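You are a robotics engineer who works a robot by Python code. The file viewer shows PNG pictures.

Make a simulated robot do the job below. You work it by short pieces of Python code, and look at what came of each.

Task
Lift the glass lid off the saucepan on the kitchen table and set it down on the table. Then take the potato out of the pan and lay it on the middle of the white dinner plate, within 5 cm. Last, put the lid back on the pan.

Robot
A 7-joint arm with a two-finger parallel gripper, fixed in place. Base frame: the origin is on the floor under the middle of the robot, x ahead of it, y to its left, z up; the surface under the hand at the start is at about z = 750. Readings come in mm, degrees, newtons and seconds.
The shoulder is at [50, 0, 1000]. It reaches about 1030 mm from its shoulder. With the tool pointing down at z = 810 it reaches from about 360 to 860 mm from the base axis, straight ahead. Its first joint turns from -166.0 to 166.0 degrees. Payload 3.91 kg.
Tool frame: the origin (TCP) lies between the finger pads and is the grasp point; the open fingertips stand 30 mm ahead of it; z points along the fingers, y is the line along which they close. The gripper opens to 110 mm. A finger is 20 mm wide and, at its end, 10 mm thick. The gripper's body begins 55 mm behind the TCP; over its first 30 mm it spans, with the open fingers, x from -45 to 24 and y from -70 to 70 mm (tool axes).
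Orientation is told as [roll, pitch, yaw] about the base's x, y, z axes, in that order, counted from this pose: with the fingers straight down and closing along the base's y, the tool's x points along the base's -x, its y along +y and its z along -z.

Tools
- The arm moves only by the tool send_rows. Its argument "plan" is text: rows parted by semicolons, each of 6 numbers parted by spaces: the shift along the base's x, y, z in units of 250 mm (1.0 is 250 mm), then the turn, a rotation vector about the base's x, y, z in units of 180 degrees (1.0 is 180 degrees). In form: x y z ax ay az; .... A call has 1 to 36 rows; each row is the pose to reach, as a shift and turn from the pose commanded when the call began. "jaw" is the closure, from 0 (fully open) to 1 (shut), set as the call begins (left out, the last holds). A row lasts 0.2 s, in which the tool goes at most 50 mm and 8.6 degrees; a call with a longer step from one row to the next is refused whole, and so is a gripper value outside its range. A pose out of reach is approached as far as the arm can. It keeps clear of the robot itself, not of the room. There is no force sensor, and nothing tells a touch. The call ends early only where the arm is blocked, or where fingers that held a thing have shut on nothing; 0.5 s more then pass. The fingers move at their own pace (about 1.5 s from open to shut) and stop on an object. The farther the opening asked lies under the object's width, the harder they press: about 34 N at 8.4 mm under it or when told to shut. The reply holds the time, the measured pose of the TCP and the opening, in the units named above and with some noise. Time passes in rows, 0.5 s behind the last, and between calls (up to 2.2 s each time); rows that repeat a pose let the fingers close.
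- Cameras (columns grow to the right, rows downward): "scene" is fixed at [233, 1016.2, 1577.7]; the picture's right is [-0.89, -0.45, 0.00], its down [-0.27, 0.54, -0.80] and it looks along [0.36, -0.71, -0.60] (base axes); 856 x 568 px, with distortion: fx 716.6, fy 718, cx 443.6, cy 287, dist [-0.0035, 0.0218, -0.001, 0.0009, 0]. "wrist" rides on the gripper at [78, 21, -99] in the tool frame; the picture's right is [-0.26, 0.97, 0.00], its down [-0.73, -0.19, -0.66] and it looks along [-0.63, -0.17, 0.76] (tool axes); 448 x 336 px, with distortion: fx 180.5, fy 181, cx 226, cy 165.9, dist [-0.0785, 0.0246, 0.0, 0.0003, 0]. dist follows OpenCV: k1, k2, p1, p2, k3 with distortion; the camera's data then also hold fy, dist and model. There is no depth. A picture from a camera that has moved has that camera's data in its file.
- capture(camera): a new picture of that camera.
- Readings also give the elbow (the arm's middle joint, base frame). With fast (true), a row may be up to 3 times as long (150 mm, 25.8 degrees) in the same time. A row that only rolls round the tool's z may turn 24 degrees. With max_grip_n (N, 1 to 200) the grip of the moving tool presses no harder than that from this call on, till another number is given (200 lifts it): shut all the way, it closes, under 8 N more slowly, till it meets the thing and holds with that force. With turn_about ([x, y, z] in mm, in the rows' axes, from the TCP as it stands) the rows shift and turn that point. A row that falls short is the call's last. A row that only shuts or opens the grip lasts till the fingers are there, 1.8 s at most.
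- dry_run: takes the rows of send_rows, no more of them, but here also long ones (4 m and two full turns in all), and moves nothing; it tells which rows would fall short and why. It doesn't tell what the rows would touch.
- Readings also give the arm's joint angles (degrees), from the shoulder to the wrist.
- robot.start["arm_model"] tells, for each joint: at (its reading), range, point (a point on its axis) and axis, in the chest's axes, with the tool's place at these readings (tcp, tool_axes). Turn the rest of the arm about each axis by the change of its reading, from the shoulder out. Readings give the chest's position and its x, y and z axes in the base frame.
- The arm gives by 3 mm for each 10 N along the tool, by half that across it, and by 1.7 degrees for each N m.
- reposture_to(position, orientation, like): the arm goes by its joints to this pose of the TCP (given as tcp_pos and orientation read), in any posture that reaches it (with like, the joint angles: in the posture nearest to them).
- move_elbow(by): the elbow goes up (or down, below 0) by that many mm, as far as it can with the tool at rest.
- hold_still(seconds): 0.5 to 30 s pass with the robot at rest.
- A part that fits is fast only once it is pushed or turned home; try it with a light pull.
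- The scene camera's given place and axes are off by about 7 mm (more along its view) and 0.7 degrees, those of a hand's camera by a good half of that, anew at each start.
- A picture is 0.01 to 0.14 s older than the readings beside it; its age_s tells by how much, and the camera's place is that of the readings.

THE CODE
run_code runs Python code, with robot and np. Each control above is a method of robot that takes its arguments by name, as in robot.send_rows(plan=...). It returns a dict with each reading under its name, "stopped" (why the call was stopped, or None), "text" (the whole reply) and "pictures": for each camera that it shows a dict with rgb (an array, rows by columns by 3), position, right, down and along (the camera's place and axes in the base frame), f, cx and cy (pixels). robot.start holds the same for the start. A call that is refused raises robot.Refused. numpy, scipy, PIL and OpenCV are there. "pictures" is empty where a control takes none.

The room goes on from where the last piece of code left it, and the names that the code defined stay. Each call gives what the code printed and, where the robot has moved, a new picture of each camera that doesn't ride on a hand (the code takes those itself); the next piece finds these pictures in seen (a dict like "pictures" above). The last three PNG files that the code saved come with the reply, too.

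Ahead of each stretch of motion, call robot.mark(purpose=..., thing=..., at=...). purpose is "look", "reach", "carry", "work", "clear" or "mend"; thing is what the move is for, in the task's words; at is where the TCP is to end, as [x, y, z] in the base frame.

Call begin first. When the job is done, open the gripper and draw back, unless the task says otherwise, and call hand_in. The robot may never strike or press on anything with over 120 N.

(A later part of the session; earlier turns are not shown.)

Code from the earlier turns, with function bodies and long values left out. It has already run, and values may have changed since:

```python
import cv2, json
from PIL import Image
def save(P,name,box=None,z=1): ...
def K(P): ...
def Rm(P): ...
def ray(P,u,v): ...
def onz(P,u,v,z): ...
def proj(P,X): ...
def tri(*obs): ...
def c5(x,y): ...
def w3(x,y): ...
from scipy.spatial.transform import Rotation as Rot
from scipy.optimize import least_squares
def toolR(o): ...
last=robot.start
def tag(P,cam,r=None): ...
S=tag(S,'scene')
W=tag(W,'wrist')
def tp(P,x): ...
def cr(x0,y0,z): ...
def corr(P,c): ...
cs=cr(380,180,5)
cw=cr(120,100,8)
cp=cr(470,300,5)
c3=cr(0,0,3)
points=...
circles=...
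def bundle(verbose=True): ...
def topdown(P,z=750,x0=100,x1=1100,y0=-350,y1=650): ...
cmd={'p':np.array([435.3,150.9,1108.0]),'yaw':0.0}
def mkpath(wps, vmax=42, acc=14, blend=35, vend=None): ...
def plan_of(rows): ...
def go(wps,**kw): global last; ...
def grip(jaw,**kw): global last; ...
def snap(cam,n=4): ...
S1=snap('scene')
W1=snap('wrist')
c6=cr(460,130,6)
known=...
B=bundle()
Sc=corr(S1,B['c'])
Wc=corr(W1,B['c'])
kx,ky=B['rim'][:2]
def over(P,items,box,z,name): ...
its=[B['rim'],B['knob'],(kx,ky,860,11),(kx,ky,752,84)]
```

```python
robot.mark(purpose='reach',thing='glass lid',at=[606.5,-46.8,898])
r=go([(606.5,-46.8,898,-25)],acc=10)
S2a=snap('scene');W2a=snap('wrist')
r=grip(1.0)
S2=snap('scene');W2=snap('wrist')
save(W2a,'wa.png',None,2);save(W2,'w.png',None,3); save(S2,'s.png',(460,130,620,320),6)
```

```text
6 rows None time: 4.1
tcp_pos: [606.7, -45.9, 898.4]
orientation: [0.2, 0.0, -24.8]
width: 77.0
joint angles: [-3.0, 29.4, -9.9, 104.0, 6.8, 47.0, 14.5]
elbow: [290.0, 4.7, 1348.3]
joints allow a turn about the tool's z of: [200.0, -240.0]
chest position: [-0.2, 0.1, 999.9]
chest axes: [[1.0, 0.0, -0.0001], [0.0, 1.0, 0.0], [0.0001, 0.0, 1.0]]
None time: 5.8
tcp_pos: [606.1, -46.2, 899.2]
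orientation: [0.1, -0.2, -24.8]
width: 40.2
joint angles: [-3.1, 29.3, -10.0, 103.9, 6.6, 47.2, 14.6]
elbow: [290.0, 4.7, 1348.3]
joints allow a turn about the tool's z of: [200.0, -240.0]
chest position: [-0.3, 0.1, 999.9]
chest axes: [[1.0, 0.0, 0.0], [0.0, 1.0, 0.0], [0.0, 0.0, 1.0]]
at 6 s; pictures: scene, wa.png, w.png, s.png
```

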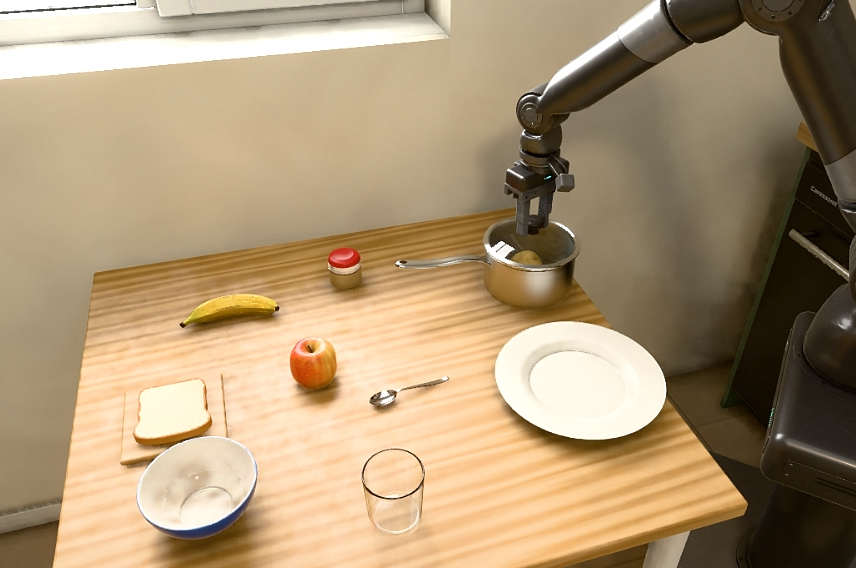

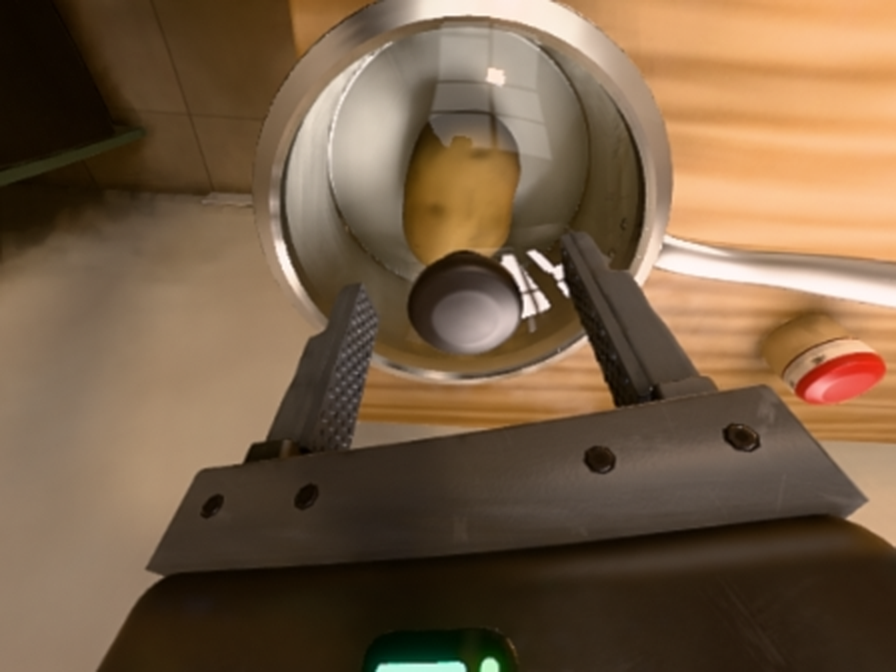

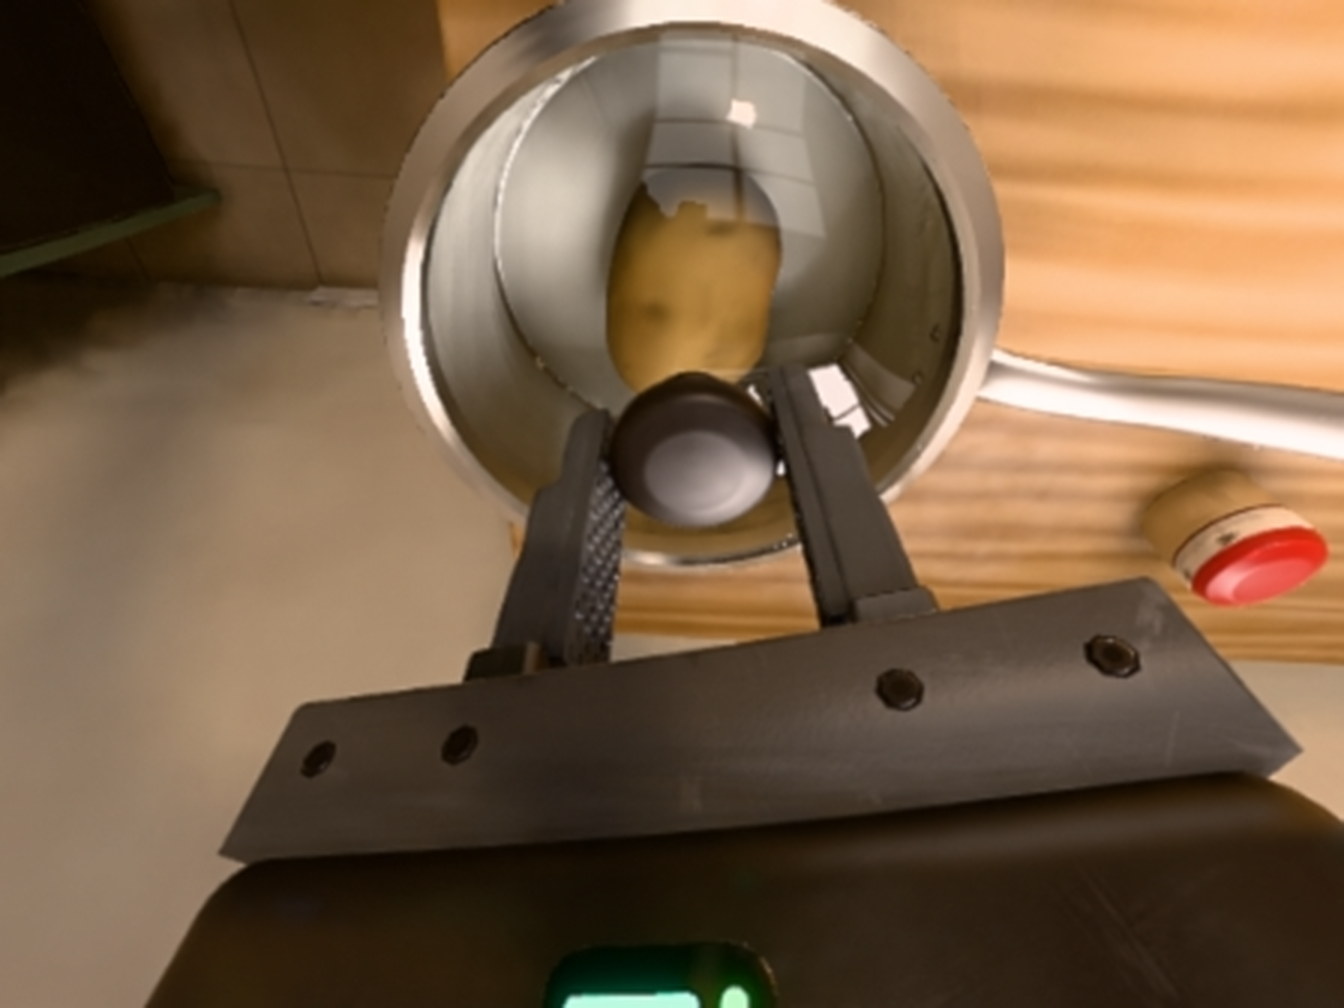

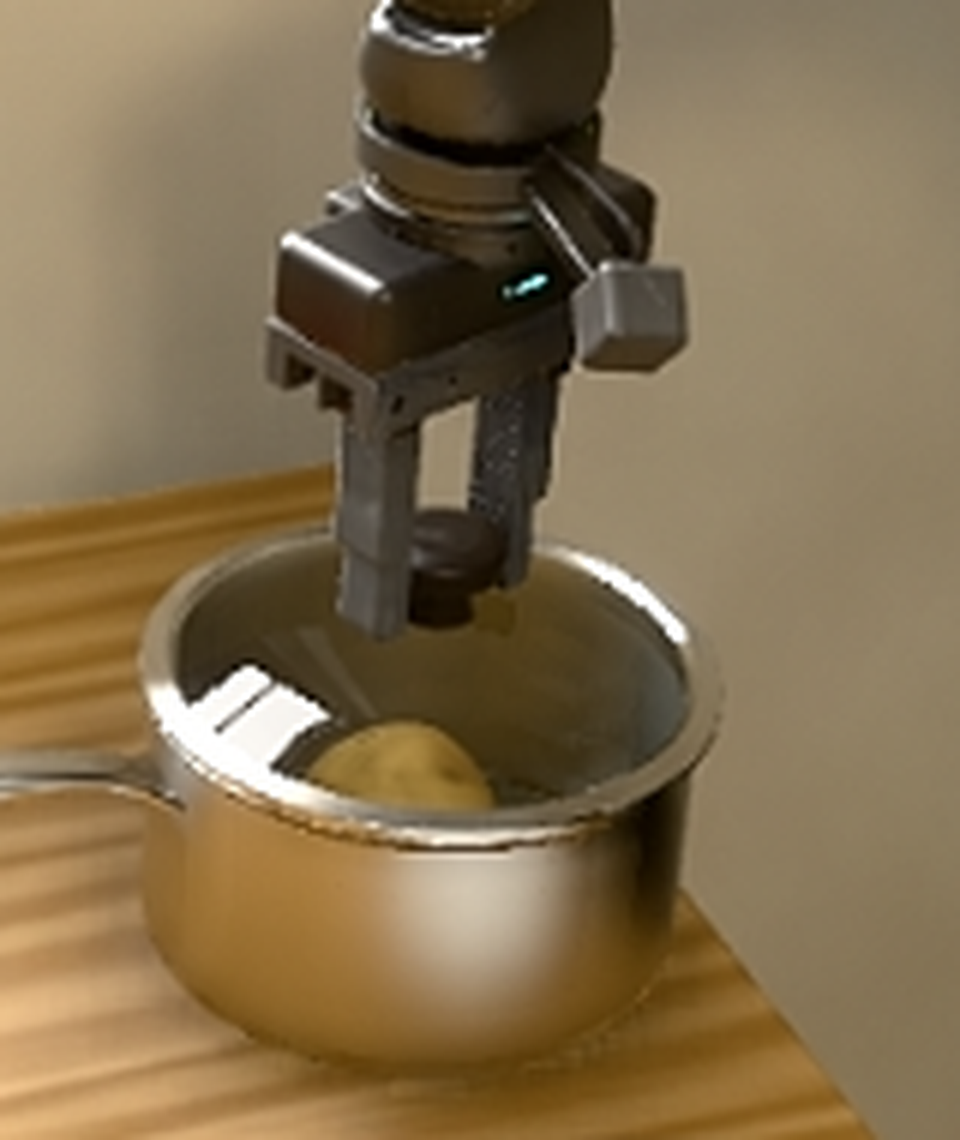

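```python
robot.mark(purpose='carry',thing='glass lid',at=[822,-28,832])
r=go([(606.5,-46.8,962,-25),(822,-28,962,-25),(822,-28,832,-25)],blend=[35,35],vmax=34,acc=10,vend=8)
S3=snap('scene');W3=snap('wrist')
save(W3,'w.png',None,3); save(S3,'s.png',(370,170,600,320),6)
```

```text
15 rows None time: 9.2
tcp_pos: [821.3, -26.7, 831.5]
orientation: [0.1, -0.2, -24.8]
width: 40.2
joint angles: [-1.4, 62.4, -8.1, 51.5, 7.8, 66.5, 19.3]
elbow: [437.8, 3.3, 1161.2]
joints allow a turn about the tool's z of: [170.0, -210.0]
chest position: [-0.1, 0.1, 999.9]
chest axes: [[1.0, 0.0, -0.0002], [0.0, 1.0, 0.0], [0.0002, 0.0, 1.0]]
at 9 s; pictures: scene, w.png, s.png
```

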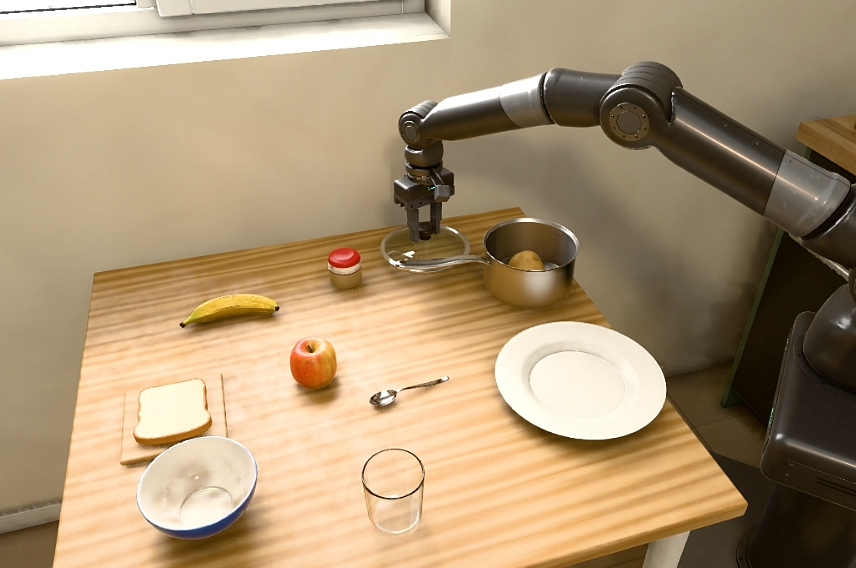

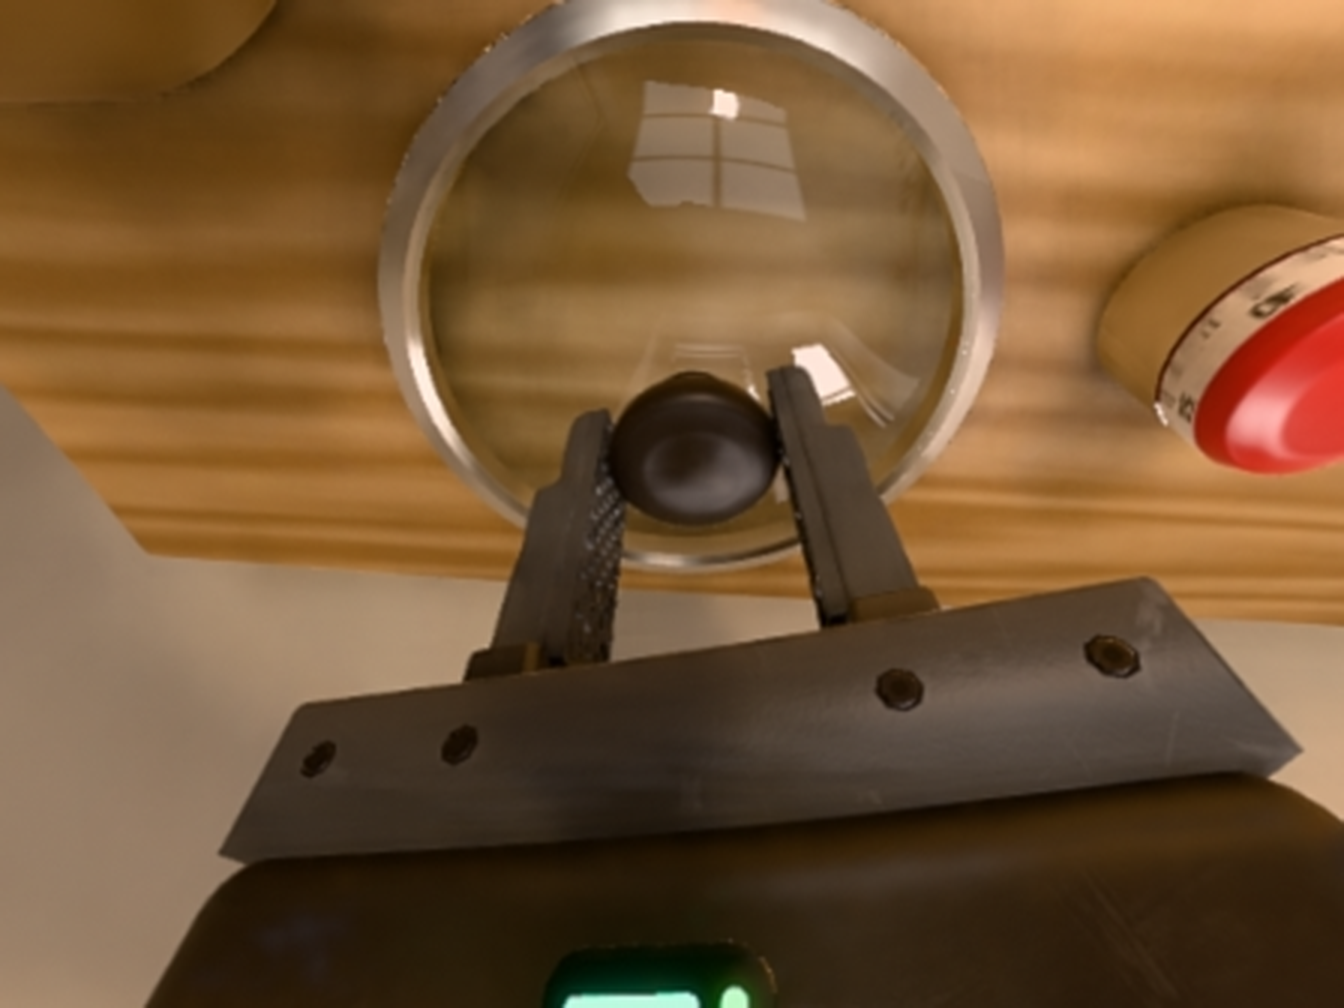

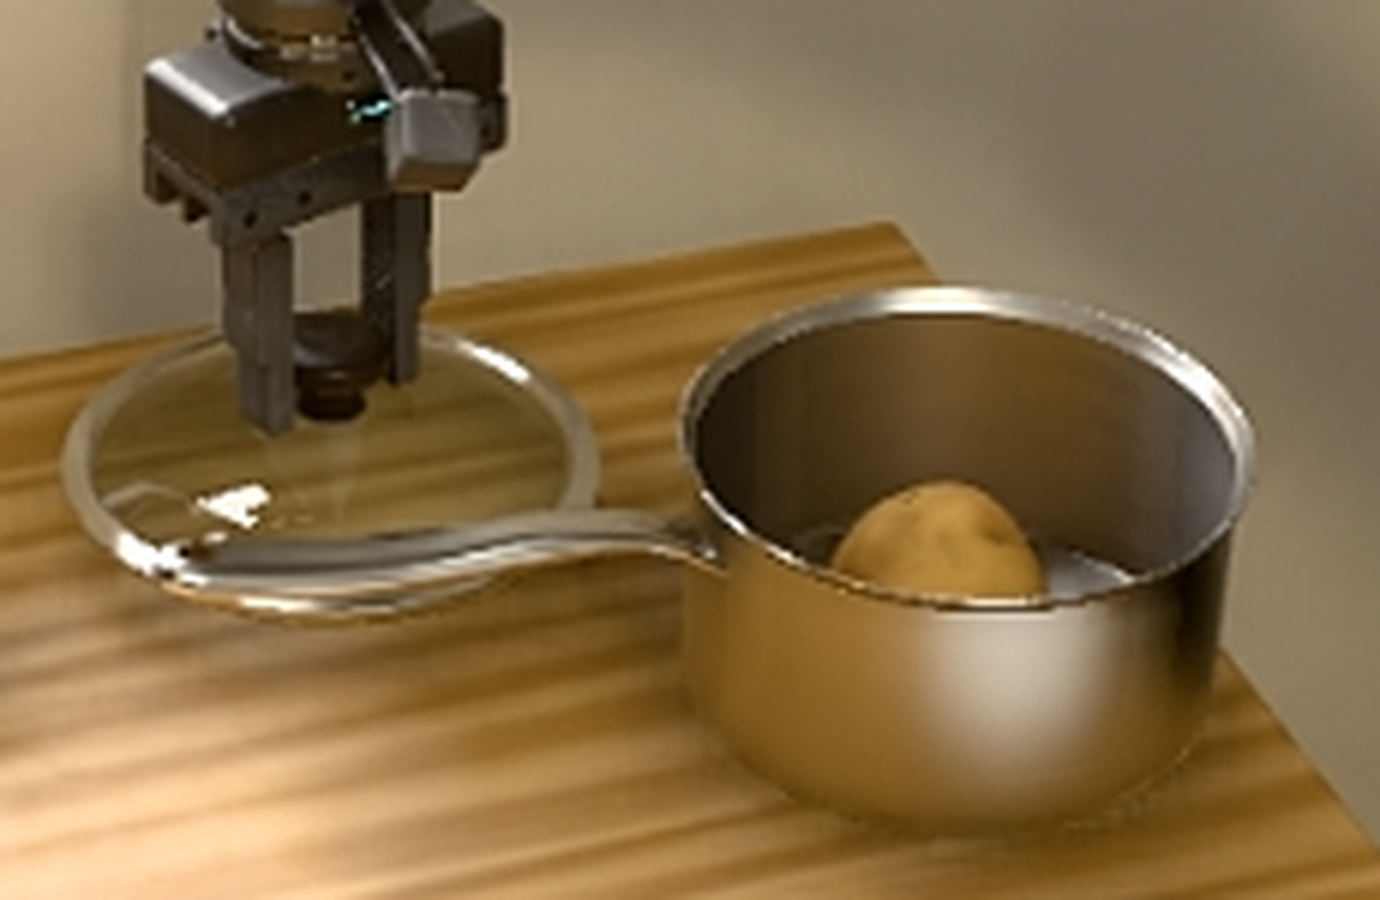

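```python
Sc=corr(S3,B['c']);Wc=corr(W3,B['c'])
print('corner',tri((Sc,*cr(370,170,6)([(893,221)])[0]),(Wc,*c3([(148,553)])[0]),(corr(W2,B['c']),*c3([(514,628)])[0])))
print('corner',tri((Sc,*cr(370,170,6)([(893,221)])[0]),(Wc,*c3([(148,553)])[0])))
lx,ly=821.8,-27.5
over(Sc,[(lx,ly,773.3,89.7),(lx,ly,763,81)],(370,210,480,290),12,'s.png')
save(S3,'s2.png',(370,210,480,290),12)
over(Wc,[(lx,ly,773.3,89.7),(lx,ly,763,80)],(110,0,350,200),5,'w.png')
```

```text
corner (array([ 735.4, -324.3,  738.5]), [array([ 2.1, -1.1]), array([1.3, 0.3]), array([ 1.7, -0.6])])
corner (array([ 734.8, -309.3,  745.5]), [array([ 0. , -0.7]), array([ 0.6, -0.9])])
at 9 s; pictures: s.png, s2.png, w.png
```

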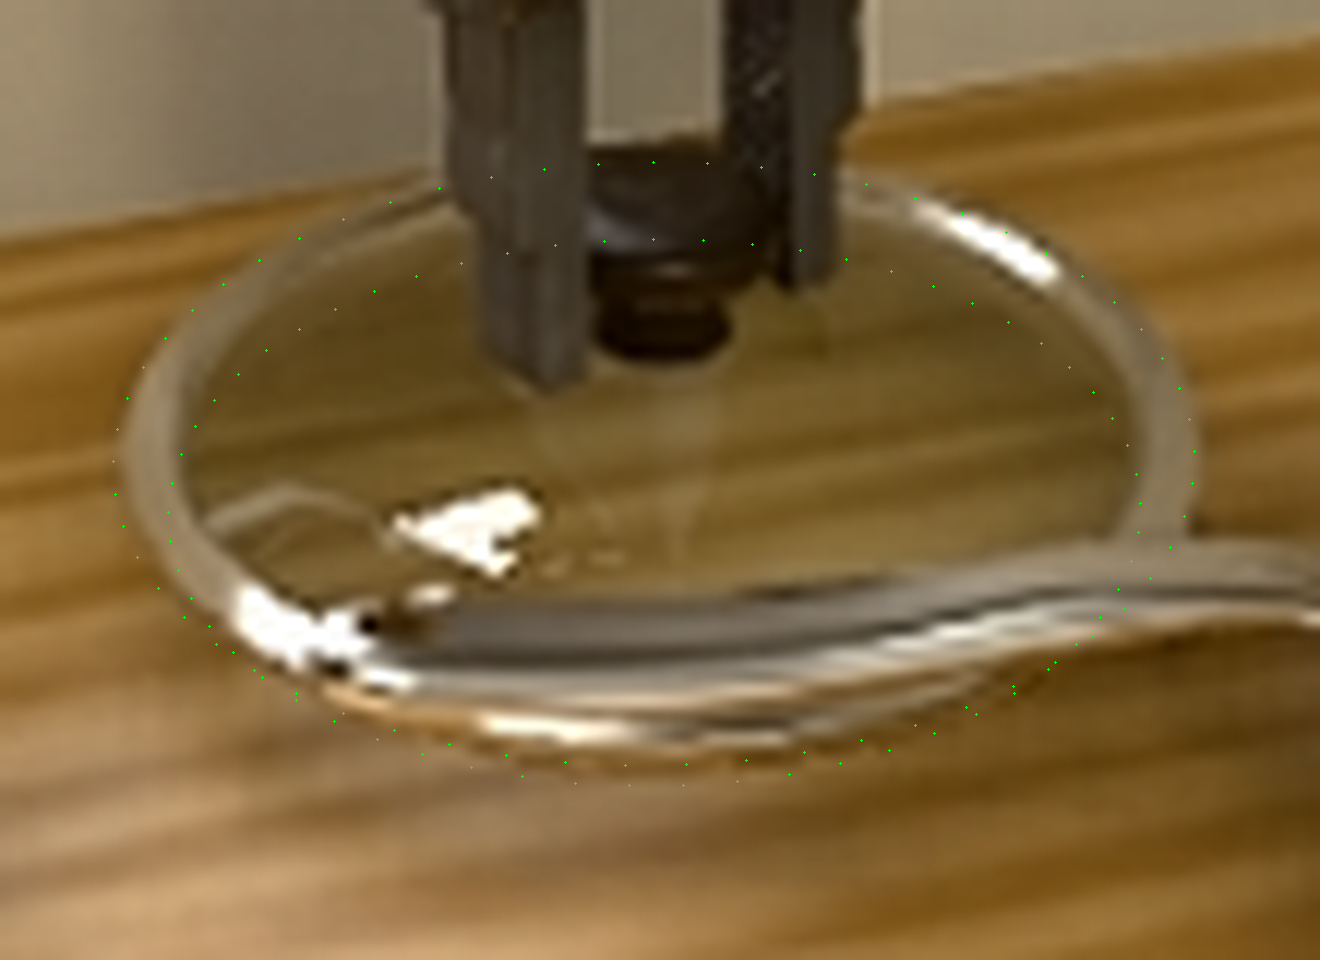

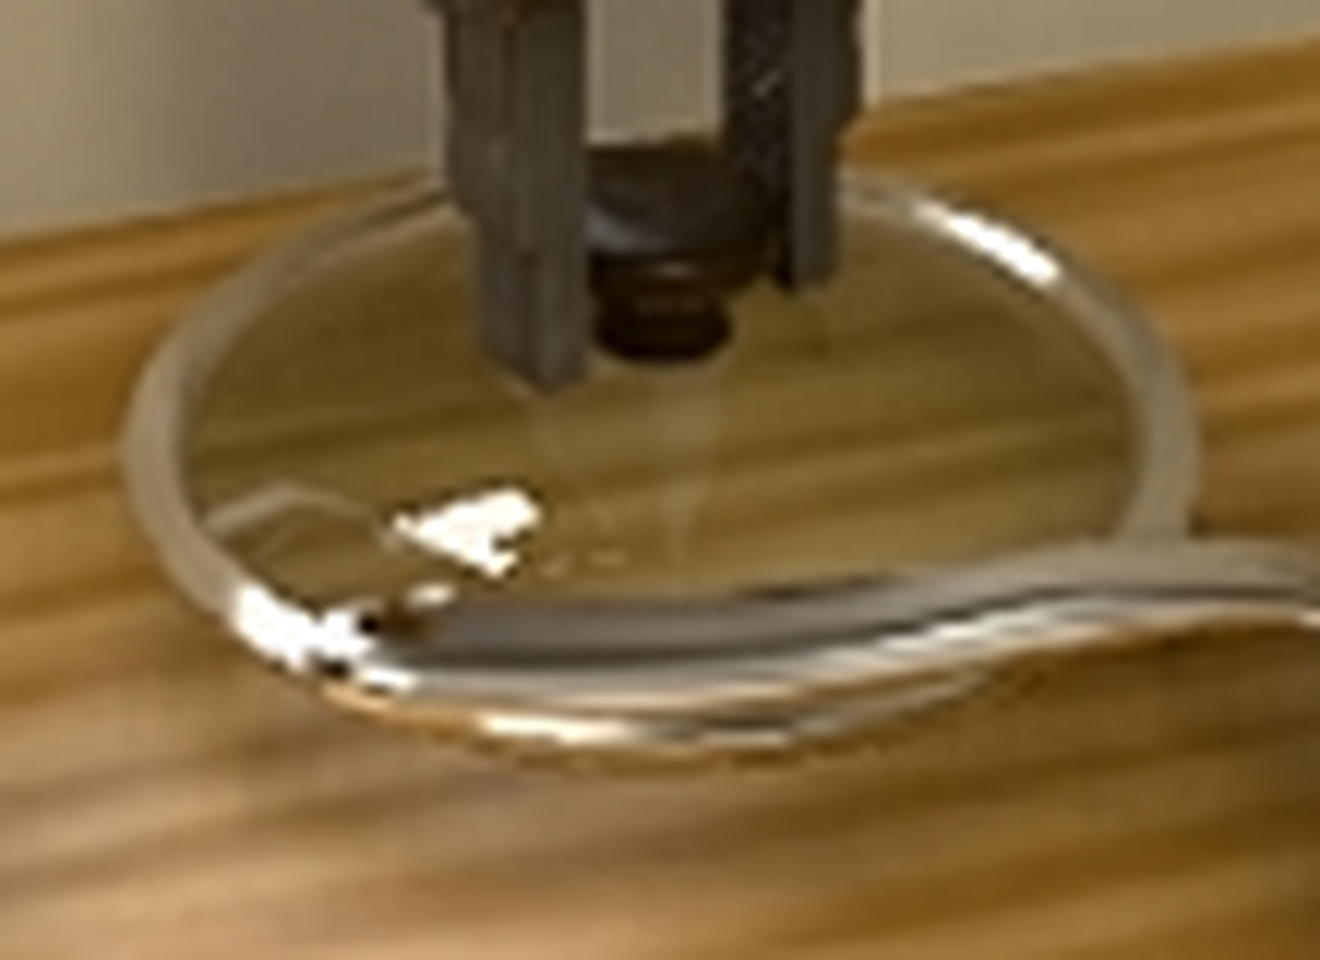

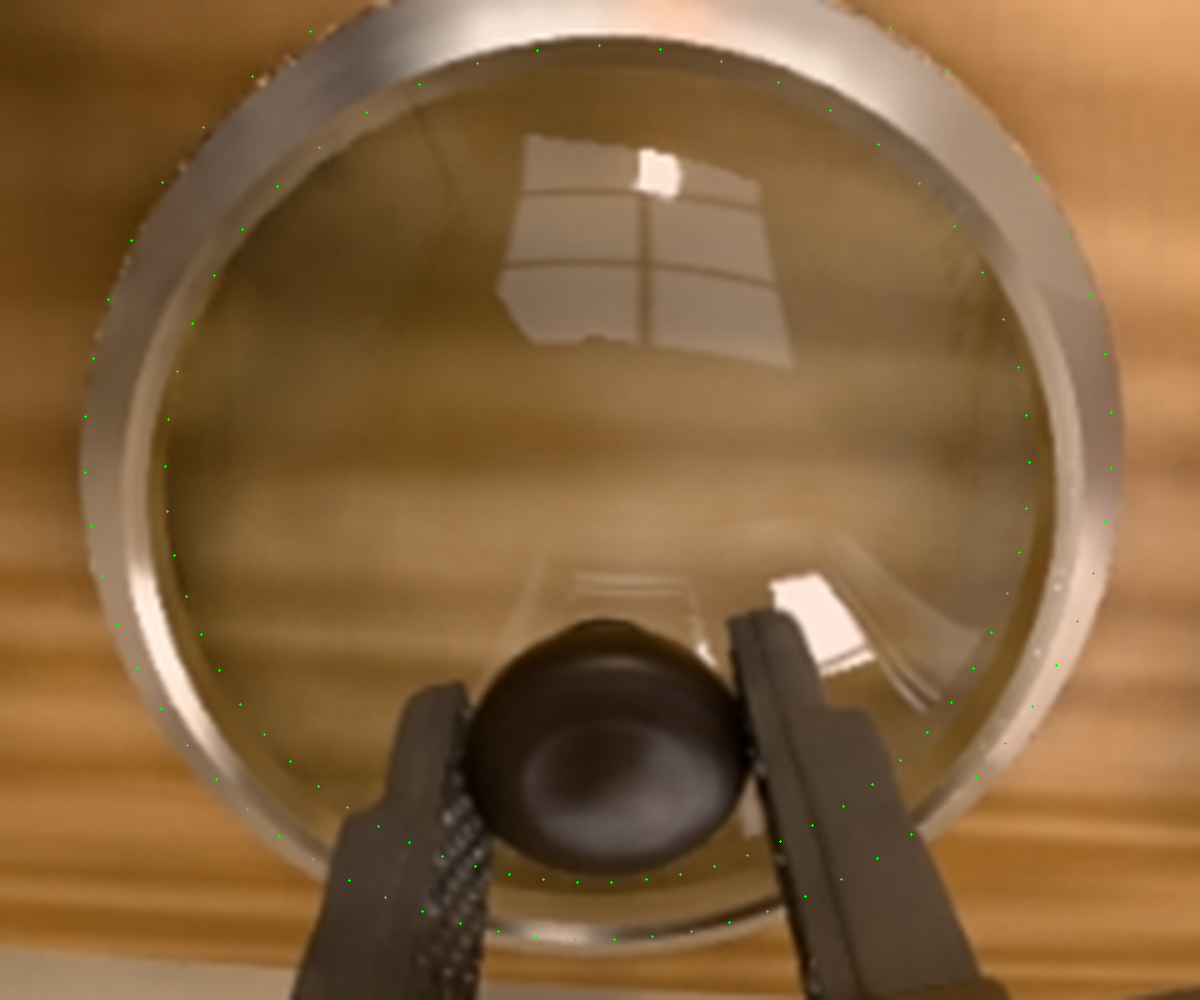

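```python
robot.mark(purpose='carry',thing='glass lid',at=[822,-28,814])
r=go([(822,-28,813.5,-25)],acc=6,vend=3)
S4=snap('scene');W4=snap('wrist')
save(W4,'w.png',None,3); save(S4,'s.png',(370,210,480,290),12)
```

```text
5 rows None time: 10.6
tcp_pos: [822.6, -26.9, 813.4]
orientation: [0.1, -0.2, -24.8]
width: 40.2
joint angles: [-1.4, 63.5, -8.0, 51.8, 7.8, 65.0, 19.2]
elbow: [439.4, 3.3, 1153.5]
joints allow a turn about the tool's z of: [170.0, -210.0]
chest position: [-0.1, 0.1, 999.9]
chest axes: [[1.0, 0.0, -0.0002], [0.0, 1.0, 0.0], [0.0002, 0.0, 1.0]]
at 11 s; pictures: scene, w.png, s.png
```

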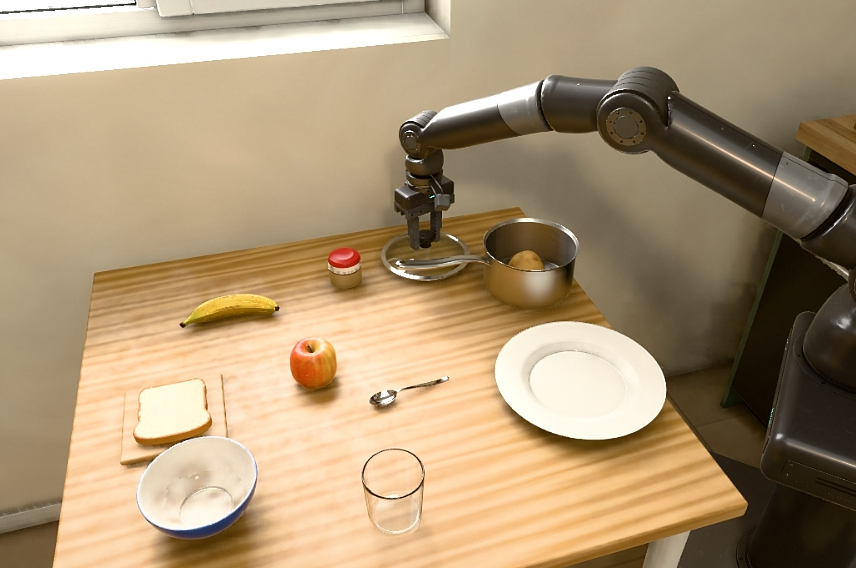

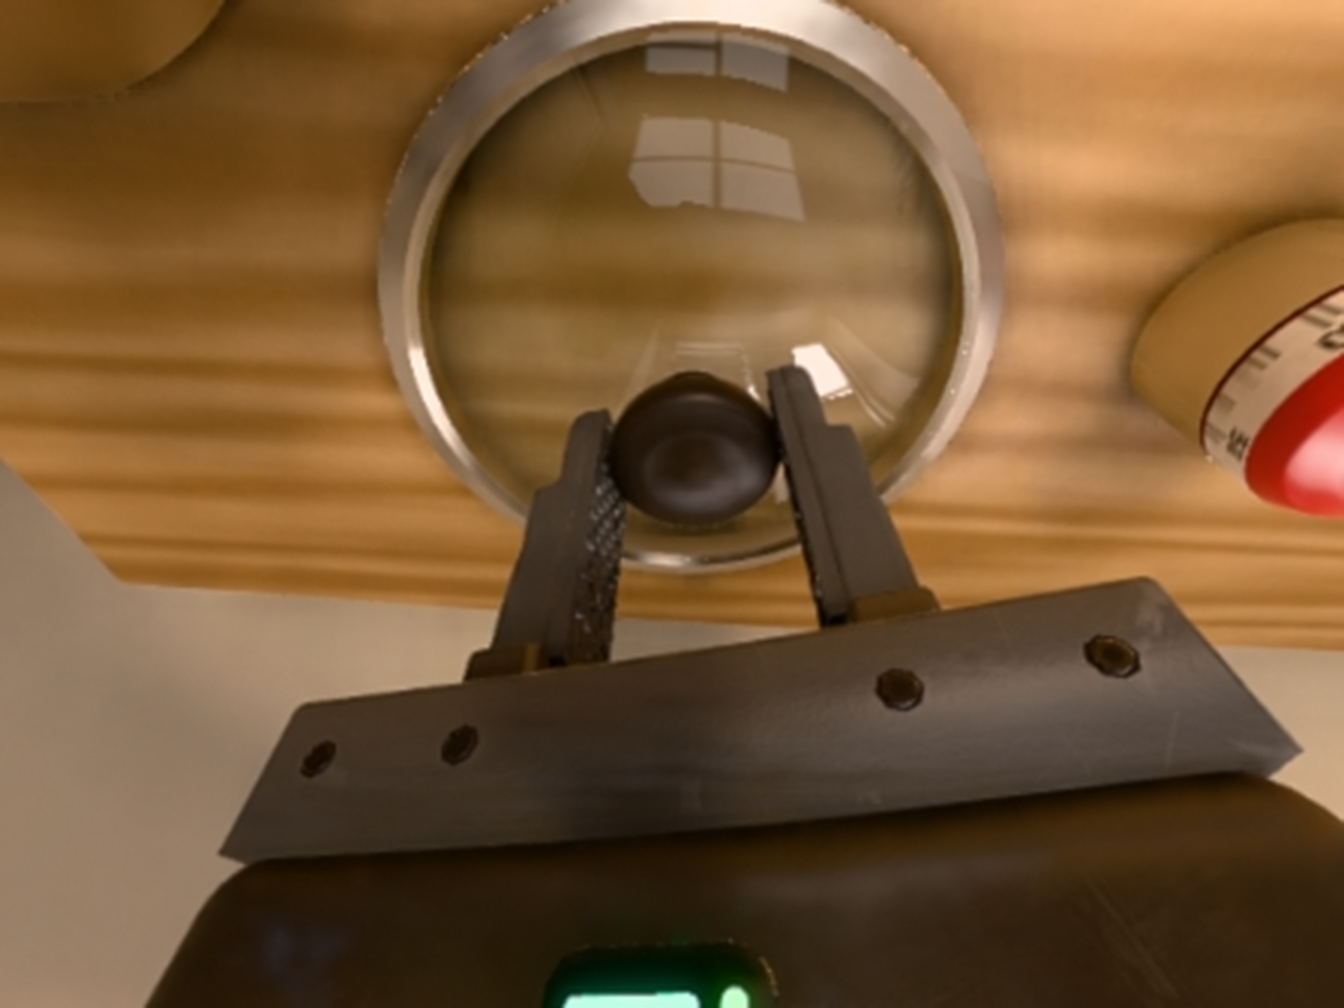

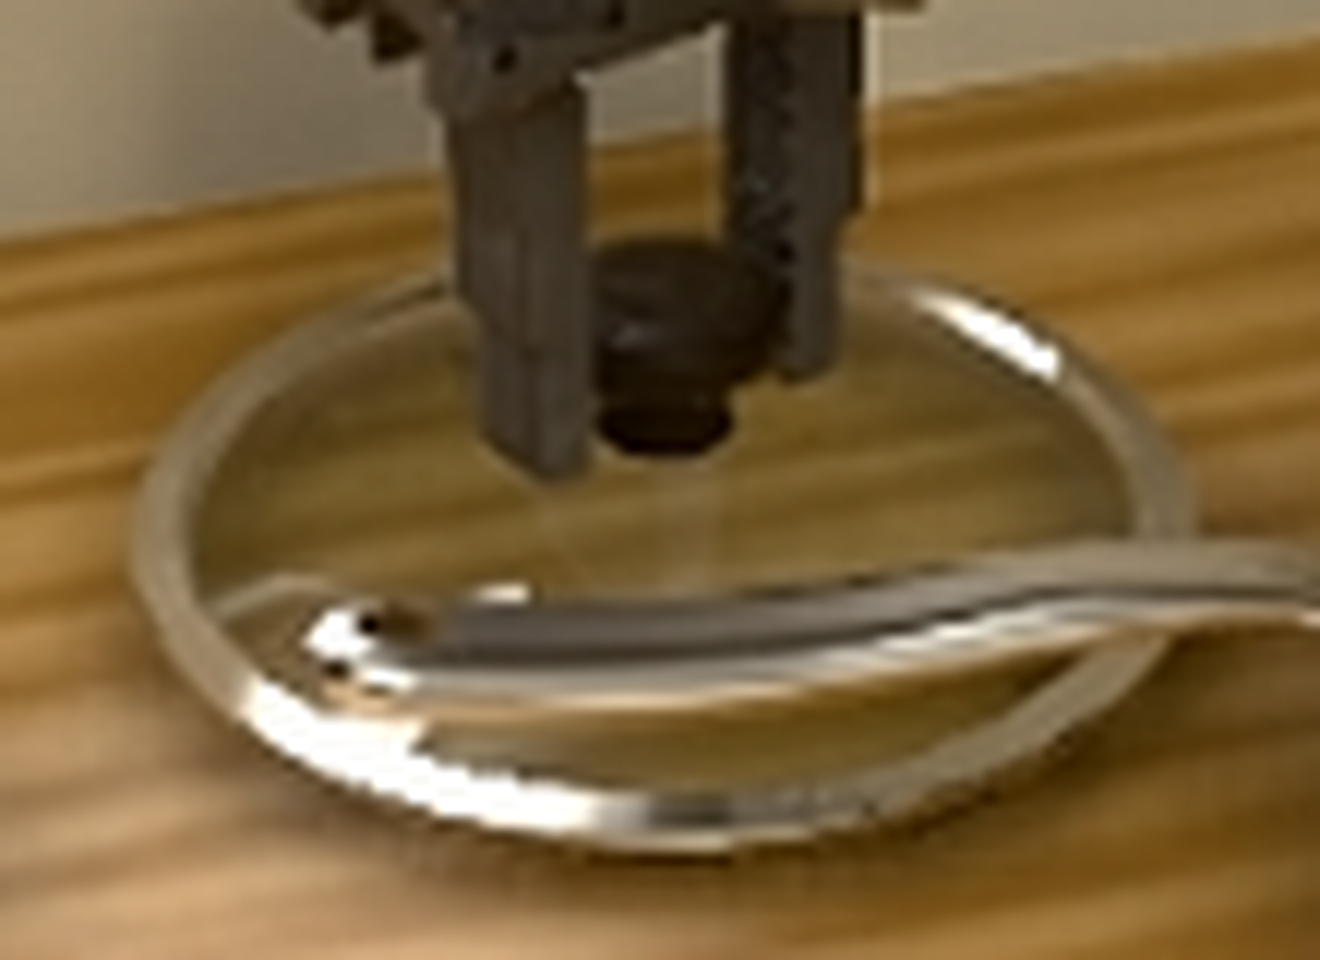

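```python
def gray(P): return cv2.cvtColor(P['rgb'],cv2.COLOR_RGB2GRAY).astype(np.float32)
def shift(A,Bp,box,init=(0,0)):
    a=gray(A)[box[1]:box[3],box[0]:box[2]]; M=np.array([[1,0,box[0]+init[0]],[0,1,box[1]+init[1]]],np.float32)
    cc,M=cv2.findTransformECC(a,gray(Bp),M,cv2.MOTION_TRANSLATION,(3,200,1e-6),None,1); return (M[:,2]-box[:2]).round(2),round(cc,3)
print('gripper in scene',shift(S3,S4,(392,165,458,207),(0,8)), proj(Sc,[822,-27,813.5+75])-proj(Sc,[822,-27,832+75]))
for n,b in dict(knob=(208,120,252,178),rimtop=(190,0,270,10),rimbot=(212,183,262,193),body=(280,205,390,245)).items(): print(n,shift(W3,W4,b),shift(W2,W4,b))
# table height by plane sweep
def warp(P,z,xs,ys):
    X,Y=np.meshgrid(xs,ys,indexing='ij'); uv=proj(corr(P,B['c']),np.c_[X.ravel(),Y.ravel(),np.full(X.size,z)]).reshape(*X.shape,2).astype(np.float32)
    g=np.log(cv2.remap(gray(P),uv[...,0],uv[...,1],cv2.INTER_CUBIC).clip(1)); return cv2.GaussianBlur(g,(0,0),2)-cv2.GaussianBlur(g,(0,0),8)
for (A,C,nm) in ((W3,W4,'34'),(W3,S3,'3s'),(W4,S3,'4s')):
  for xs,ys in ((np.arange(740,800.),np.arange(-200,-130.)),(np.arange(930,980.),np.arange(-20,40.))):
    sc=[(np.corrcoef(warp(A,z,xs,ys).ravel(),warp(C,z,xs,ys).ravel())[0,1].round(2),z) for z in np.arange(735,762,.5)]; print(nm,max(sc))
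```

```text
gripper in scene (array([0.18, 8.55]), 0.958) [[0.11441308 8.62644723]]
knob (array([0.01, 0.1 ]), 0.973) (array([0.19, 0.52]), 0.556)
rimtop (array([0.18, 0.1 ]), 0.889) (array([-1.24, -0.13]), 0.969)
rimbot (array([ 0.13, -0.04]), 0.977) (array([ 3.97, -0.55]), 0.757)
body (array([0.03, 0.01]), 0.997) (array([-0.03, -0.01]), 0.991)
34 (np.float64(0.95), np.float64(748.5))
34 (np.float64(0.92), np.float64(752.5))
3s (np.float64(0.29), np.float64(748.0))
3s (np.float64(0.06), np.float64(744.5))
4s (np.float64(0.35), np.float64(749.5))
4s (np.float64(0.12), np.float64(746.0))
at 11 s; pictures: none, as the robot has not moved
```

```python
robot.mark(purpose='carry',thing='glass lid',at=[822,-28,810.5])
r=go([(822,-28,810.5,-25)],acc=6,vend=3)
S5=snap('scene');W5=snap('wrist')
print('gripper in scene',shift(S4,S5,(392,172,458,214),(0,1)), proj(Sc,[822,-27,810.5+75])-proj(Sc,[822,-27,813.5+75]))
print('lid',shift(S4,S5,(385,270,450,284),(0,1)))
for n,b in dict(knob=(208,120,252,178),rimtop=(190,0,270,10),rimbot=(212,183,262,193)).items(): print(n,shift(W4,W5,b))
```

```text
2 rows None time: 11.2
tcp_pos: [823.0, -26.9, 813.4]
orientation: [0.0, -0.1, -24.7]
width: 40.2
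joint angles: [-1.4, 63.6, -8.0, 51.6, 7.8, 65.1, 19.3]
elbow: [445.4, 4.2, 1148.6]
joints allow a turn about the tool's z of: [170.0, -210.0]
chest position: [-0.3, 0.1, 999.9]
chest axes: [[1.0, 0.0, 0.0], [0.0, 1.0, 0.0], [0.0, 0.0, 1.0]]
gripper in scene (array([-0.14,  0.03]), 0.987) [[0.01839511 1.38556765]]
lid (array([-0.05, -0.05]), 0.997)
knob (array([-0.01, -0.01]), 1.0)
rimtop (array([ 0.25, -0.05]), 0.998)
rimbot (array([-0.09, -0.04]), 0.995)
at 11 s; pictures: scene
```

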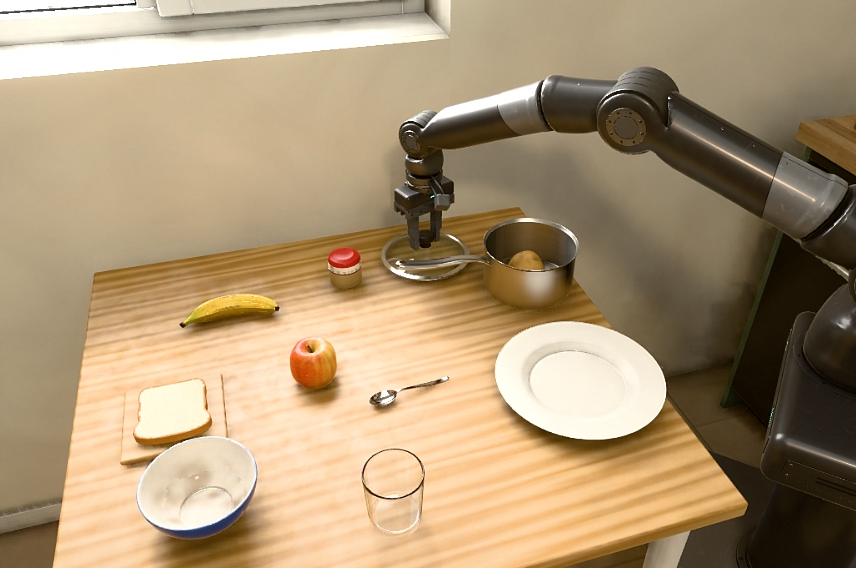

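```python
pot_obs=[(W2,c3([(607,310),(612,262),(628,218),(665,172),(715,166),(755,182),(778,225),(779,265),(770,315),(760,360),(615,365),(635,390)])),
 (W1,cr(140,0,6)([(402,500),(415,410),(445,325),(520,268),(590,265),(650,305),(684,390),(672,490),(662,570),(415,600)])),
 (S3,cr(370,170,6)([(832,565),(860,520),(900,492),(945,479),(985,495),(1020,535),(1045,580)]))]
def fit_ell(obs,x0):
    def res(x):
        c=x[:3];A=np.diag(1/x[3:6])@Rot.from_euler('z',-x[6],degrees=True).as_matrix();o=[]
        for P,uvs in obs:
            Q=corr(P,B['c'])
            for u,v in uvs:
                d=A@ray(Q,u,v);d/=np.linalg.norm(d);p=A@(Q['position']-c);o.append((np.linalg.norm(p-d*(p@d))-1)*30)
        o.append((x[2]-x[5]-753)); return np.array(o)
    s=least_squares(res,x0); print(s.x.round(1),s.fun.round(1)); return s.x
E=fit_ell(pot_obs,[605,-47,780,44,32,27,-47])
```

```text
[609.6 -48.6 778.3  50.   33.3  25.7 -50.6] [-0.7 -0.7 -0.6 -0.2 -1.6 -0.1  0.7 -0.3 -0.9  2.2  0.6 -0.5  0.2  0.7
  2.3  0.7 -0.   0.4  0.6 -2.   0.5  0.3  0.9 -2.  -1.6  1.7  1.4 -1.4
 -1.7 -0.4]
at 11 s; pictures: none, as the robot has not moved
```

```python
robot.mark(purpose='clear',thing='glass lid',at=[822,-28,811])
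grip(0.17)
W6=snap('wrist',2)
robot.mark(purpose='reach',thing='potato',at=[609,-48.5,885])
r=go([(822,-28,925,-25),(609,-49,925,-50),(609,-49,885,-50)],blend=[55,35],vmax=40,acc=14)
S7=snap('scene');W7=snap('wrist')
save(W7,'w.png',None,3); save(S7,'s.png',(370,150,600,320),5)
```

```text
None time: 12.5
tcp_pos: [822.3, -28.4, 813.9]
orientation: [0.2, -0.1, -25.0]
width: 90.8
joint angles: [-1.2, 63.6, -7.9, 51.9, 8.0, 64.8, 19.3]
elbow: [442.9, 1.9, 1152.9]
joints allow a turn about the tool's z of: [170.0, -210.0]
chest position: [-0.3, 0.1, 999.9]
chest axes: [[1.0, 0.0, 0.0001], [0.0, 1.0, 0.0], [-0.0001, 0.0, 1.0]]
12 rows None time: 15.3
tcp_pos: [609.0, -49.1, 885.5]
orientation: [0.1, -0.1, -50.2]
width: 91.3
joint angles: [-7.3, 31.3, -15.9, 104.0, 11.4, 46.1, 35.9]
elbow: [300.3, 22.3, 1339.3]
joints allow a turn about the tool's z of: [170.0, -260.0]
chest position: [-0.2, 0.1, 999.9]
chest axes: [[1.0, 0.0, -0.0001], [0.0, 1.0, 0.0], [0.0001, 0.0, 1.0]]
at 15 s; pictures: scene, w.png, s.png
```

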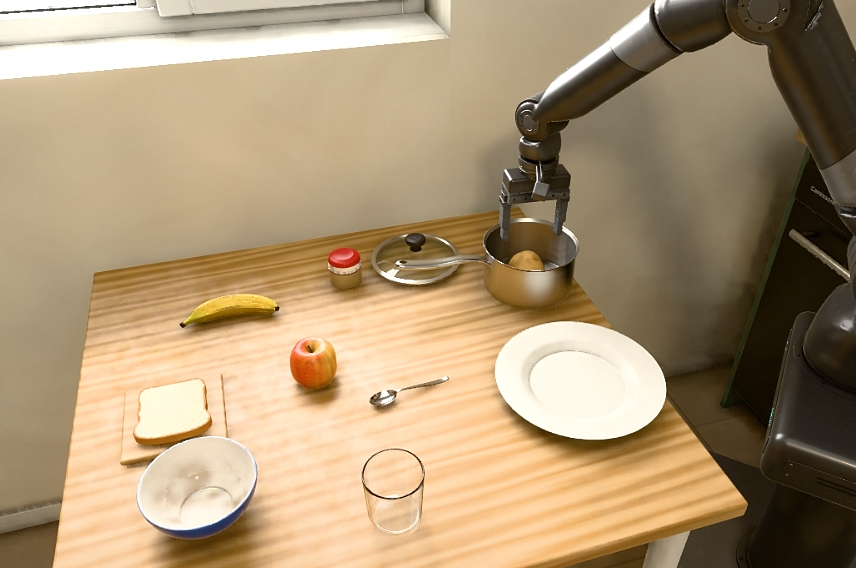

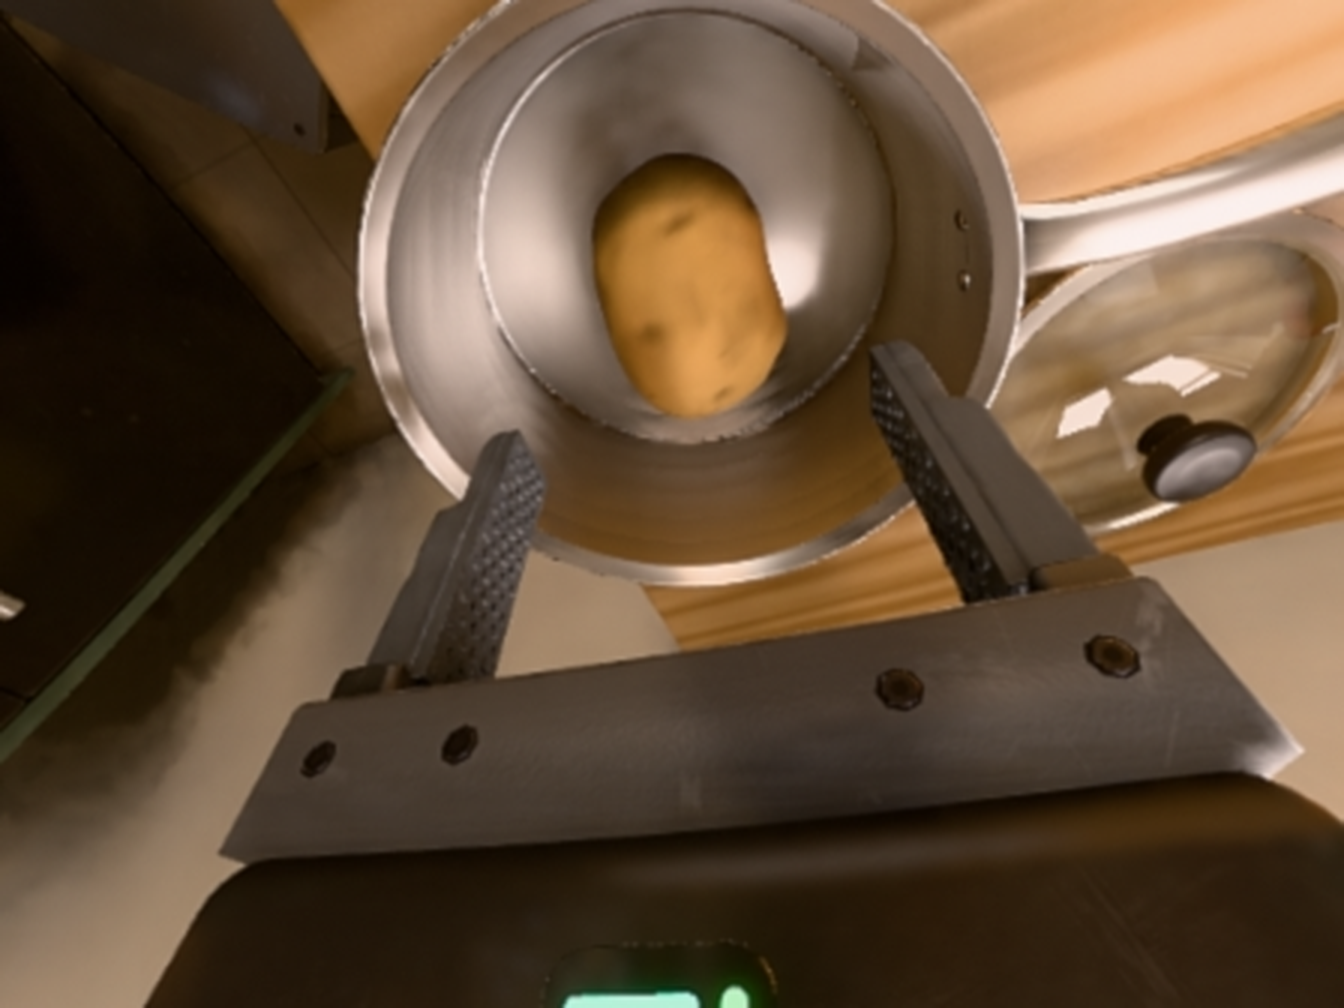

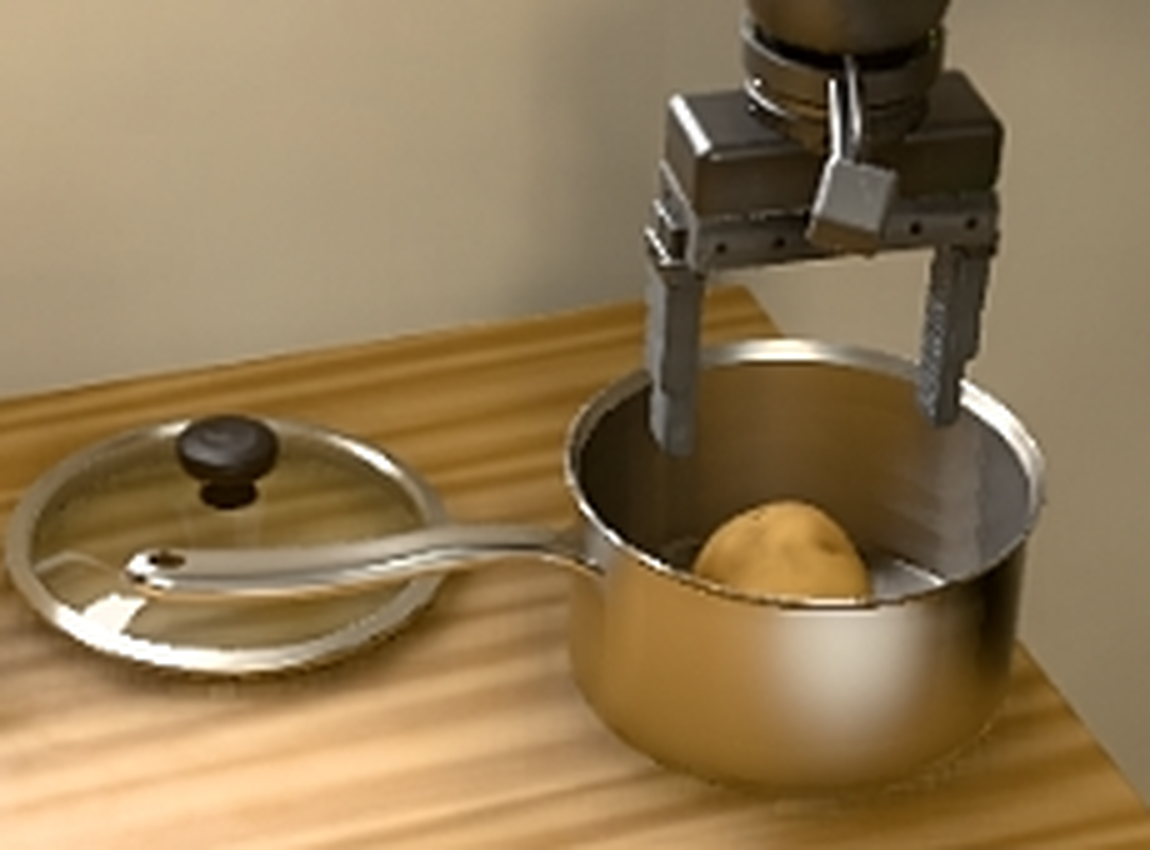

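```python
save(W6,'w6.png',None,3)
Sc=corr(S7,B['c']);Wc=corr(W7,B['c'])
print('knobtop',tri((Sc,*cr(370,150,5)([(227,438)])[0]),(Wc,*c3([(1205,470)])[0])), onz(Sc,*cr(370,150,5)([(227,438)])[0],805.5))
print('timer',shift(S1,S7,(325,243,366,292)),'pan',shift(S1,S7,(500,285,580,312)))
pot_obs.append((W7,c3([(593,240),(603,200),(640,166),(680,153),(720,166),(752,200),(768,250),(787,320),(775,365),(740,403),(690,419),(650,403),(620,360),(600,300)])))
E=fit_ell(pot_obs,E)
im=topdown(Wc,778,500,720,-160,60); save(im,'top.png',None,4)
save(S7,'s.png',(310,210,490,300),7)
```

```text
knobtop (array([831.7,  -9.4, 803.8]), [array([-0. , -0.1]), array([-0.1, -0.1])]) [830.25370085  -6.95732232 805.5       ]
timer (array([-0.01,  0.01]), 0.991) pan (array([-0.05,  0.01]), 0.999)
[609.  -48.1 778.5  49.6  33.4  25.9 -51. ] [-0.8 -0.9 -0.8 -0.4 -1.8 -0.3  0.4 -0.5 -0.9  2.4  0.7 -0.1  0.1  0.5
  2.1  0.5 -0.2  0.2  0.3 -2.1  0.7  0.4  1.3 -1.5 -1.2  1.8  1.3 -1.6
 -2.   0.9  1.1 -0.4  0.3  0.9  0.7 -1.7  1.1  0.  -2.1 -0.3  1.2 -0.1
 -0.6 -0.4]
at 15 s; pictures: w6.png, top.png, s.png
```

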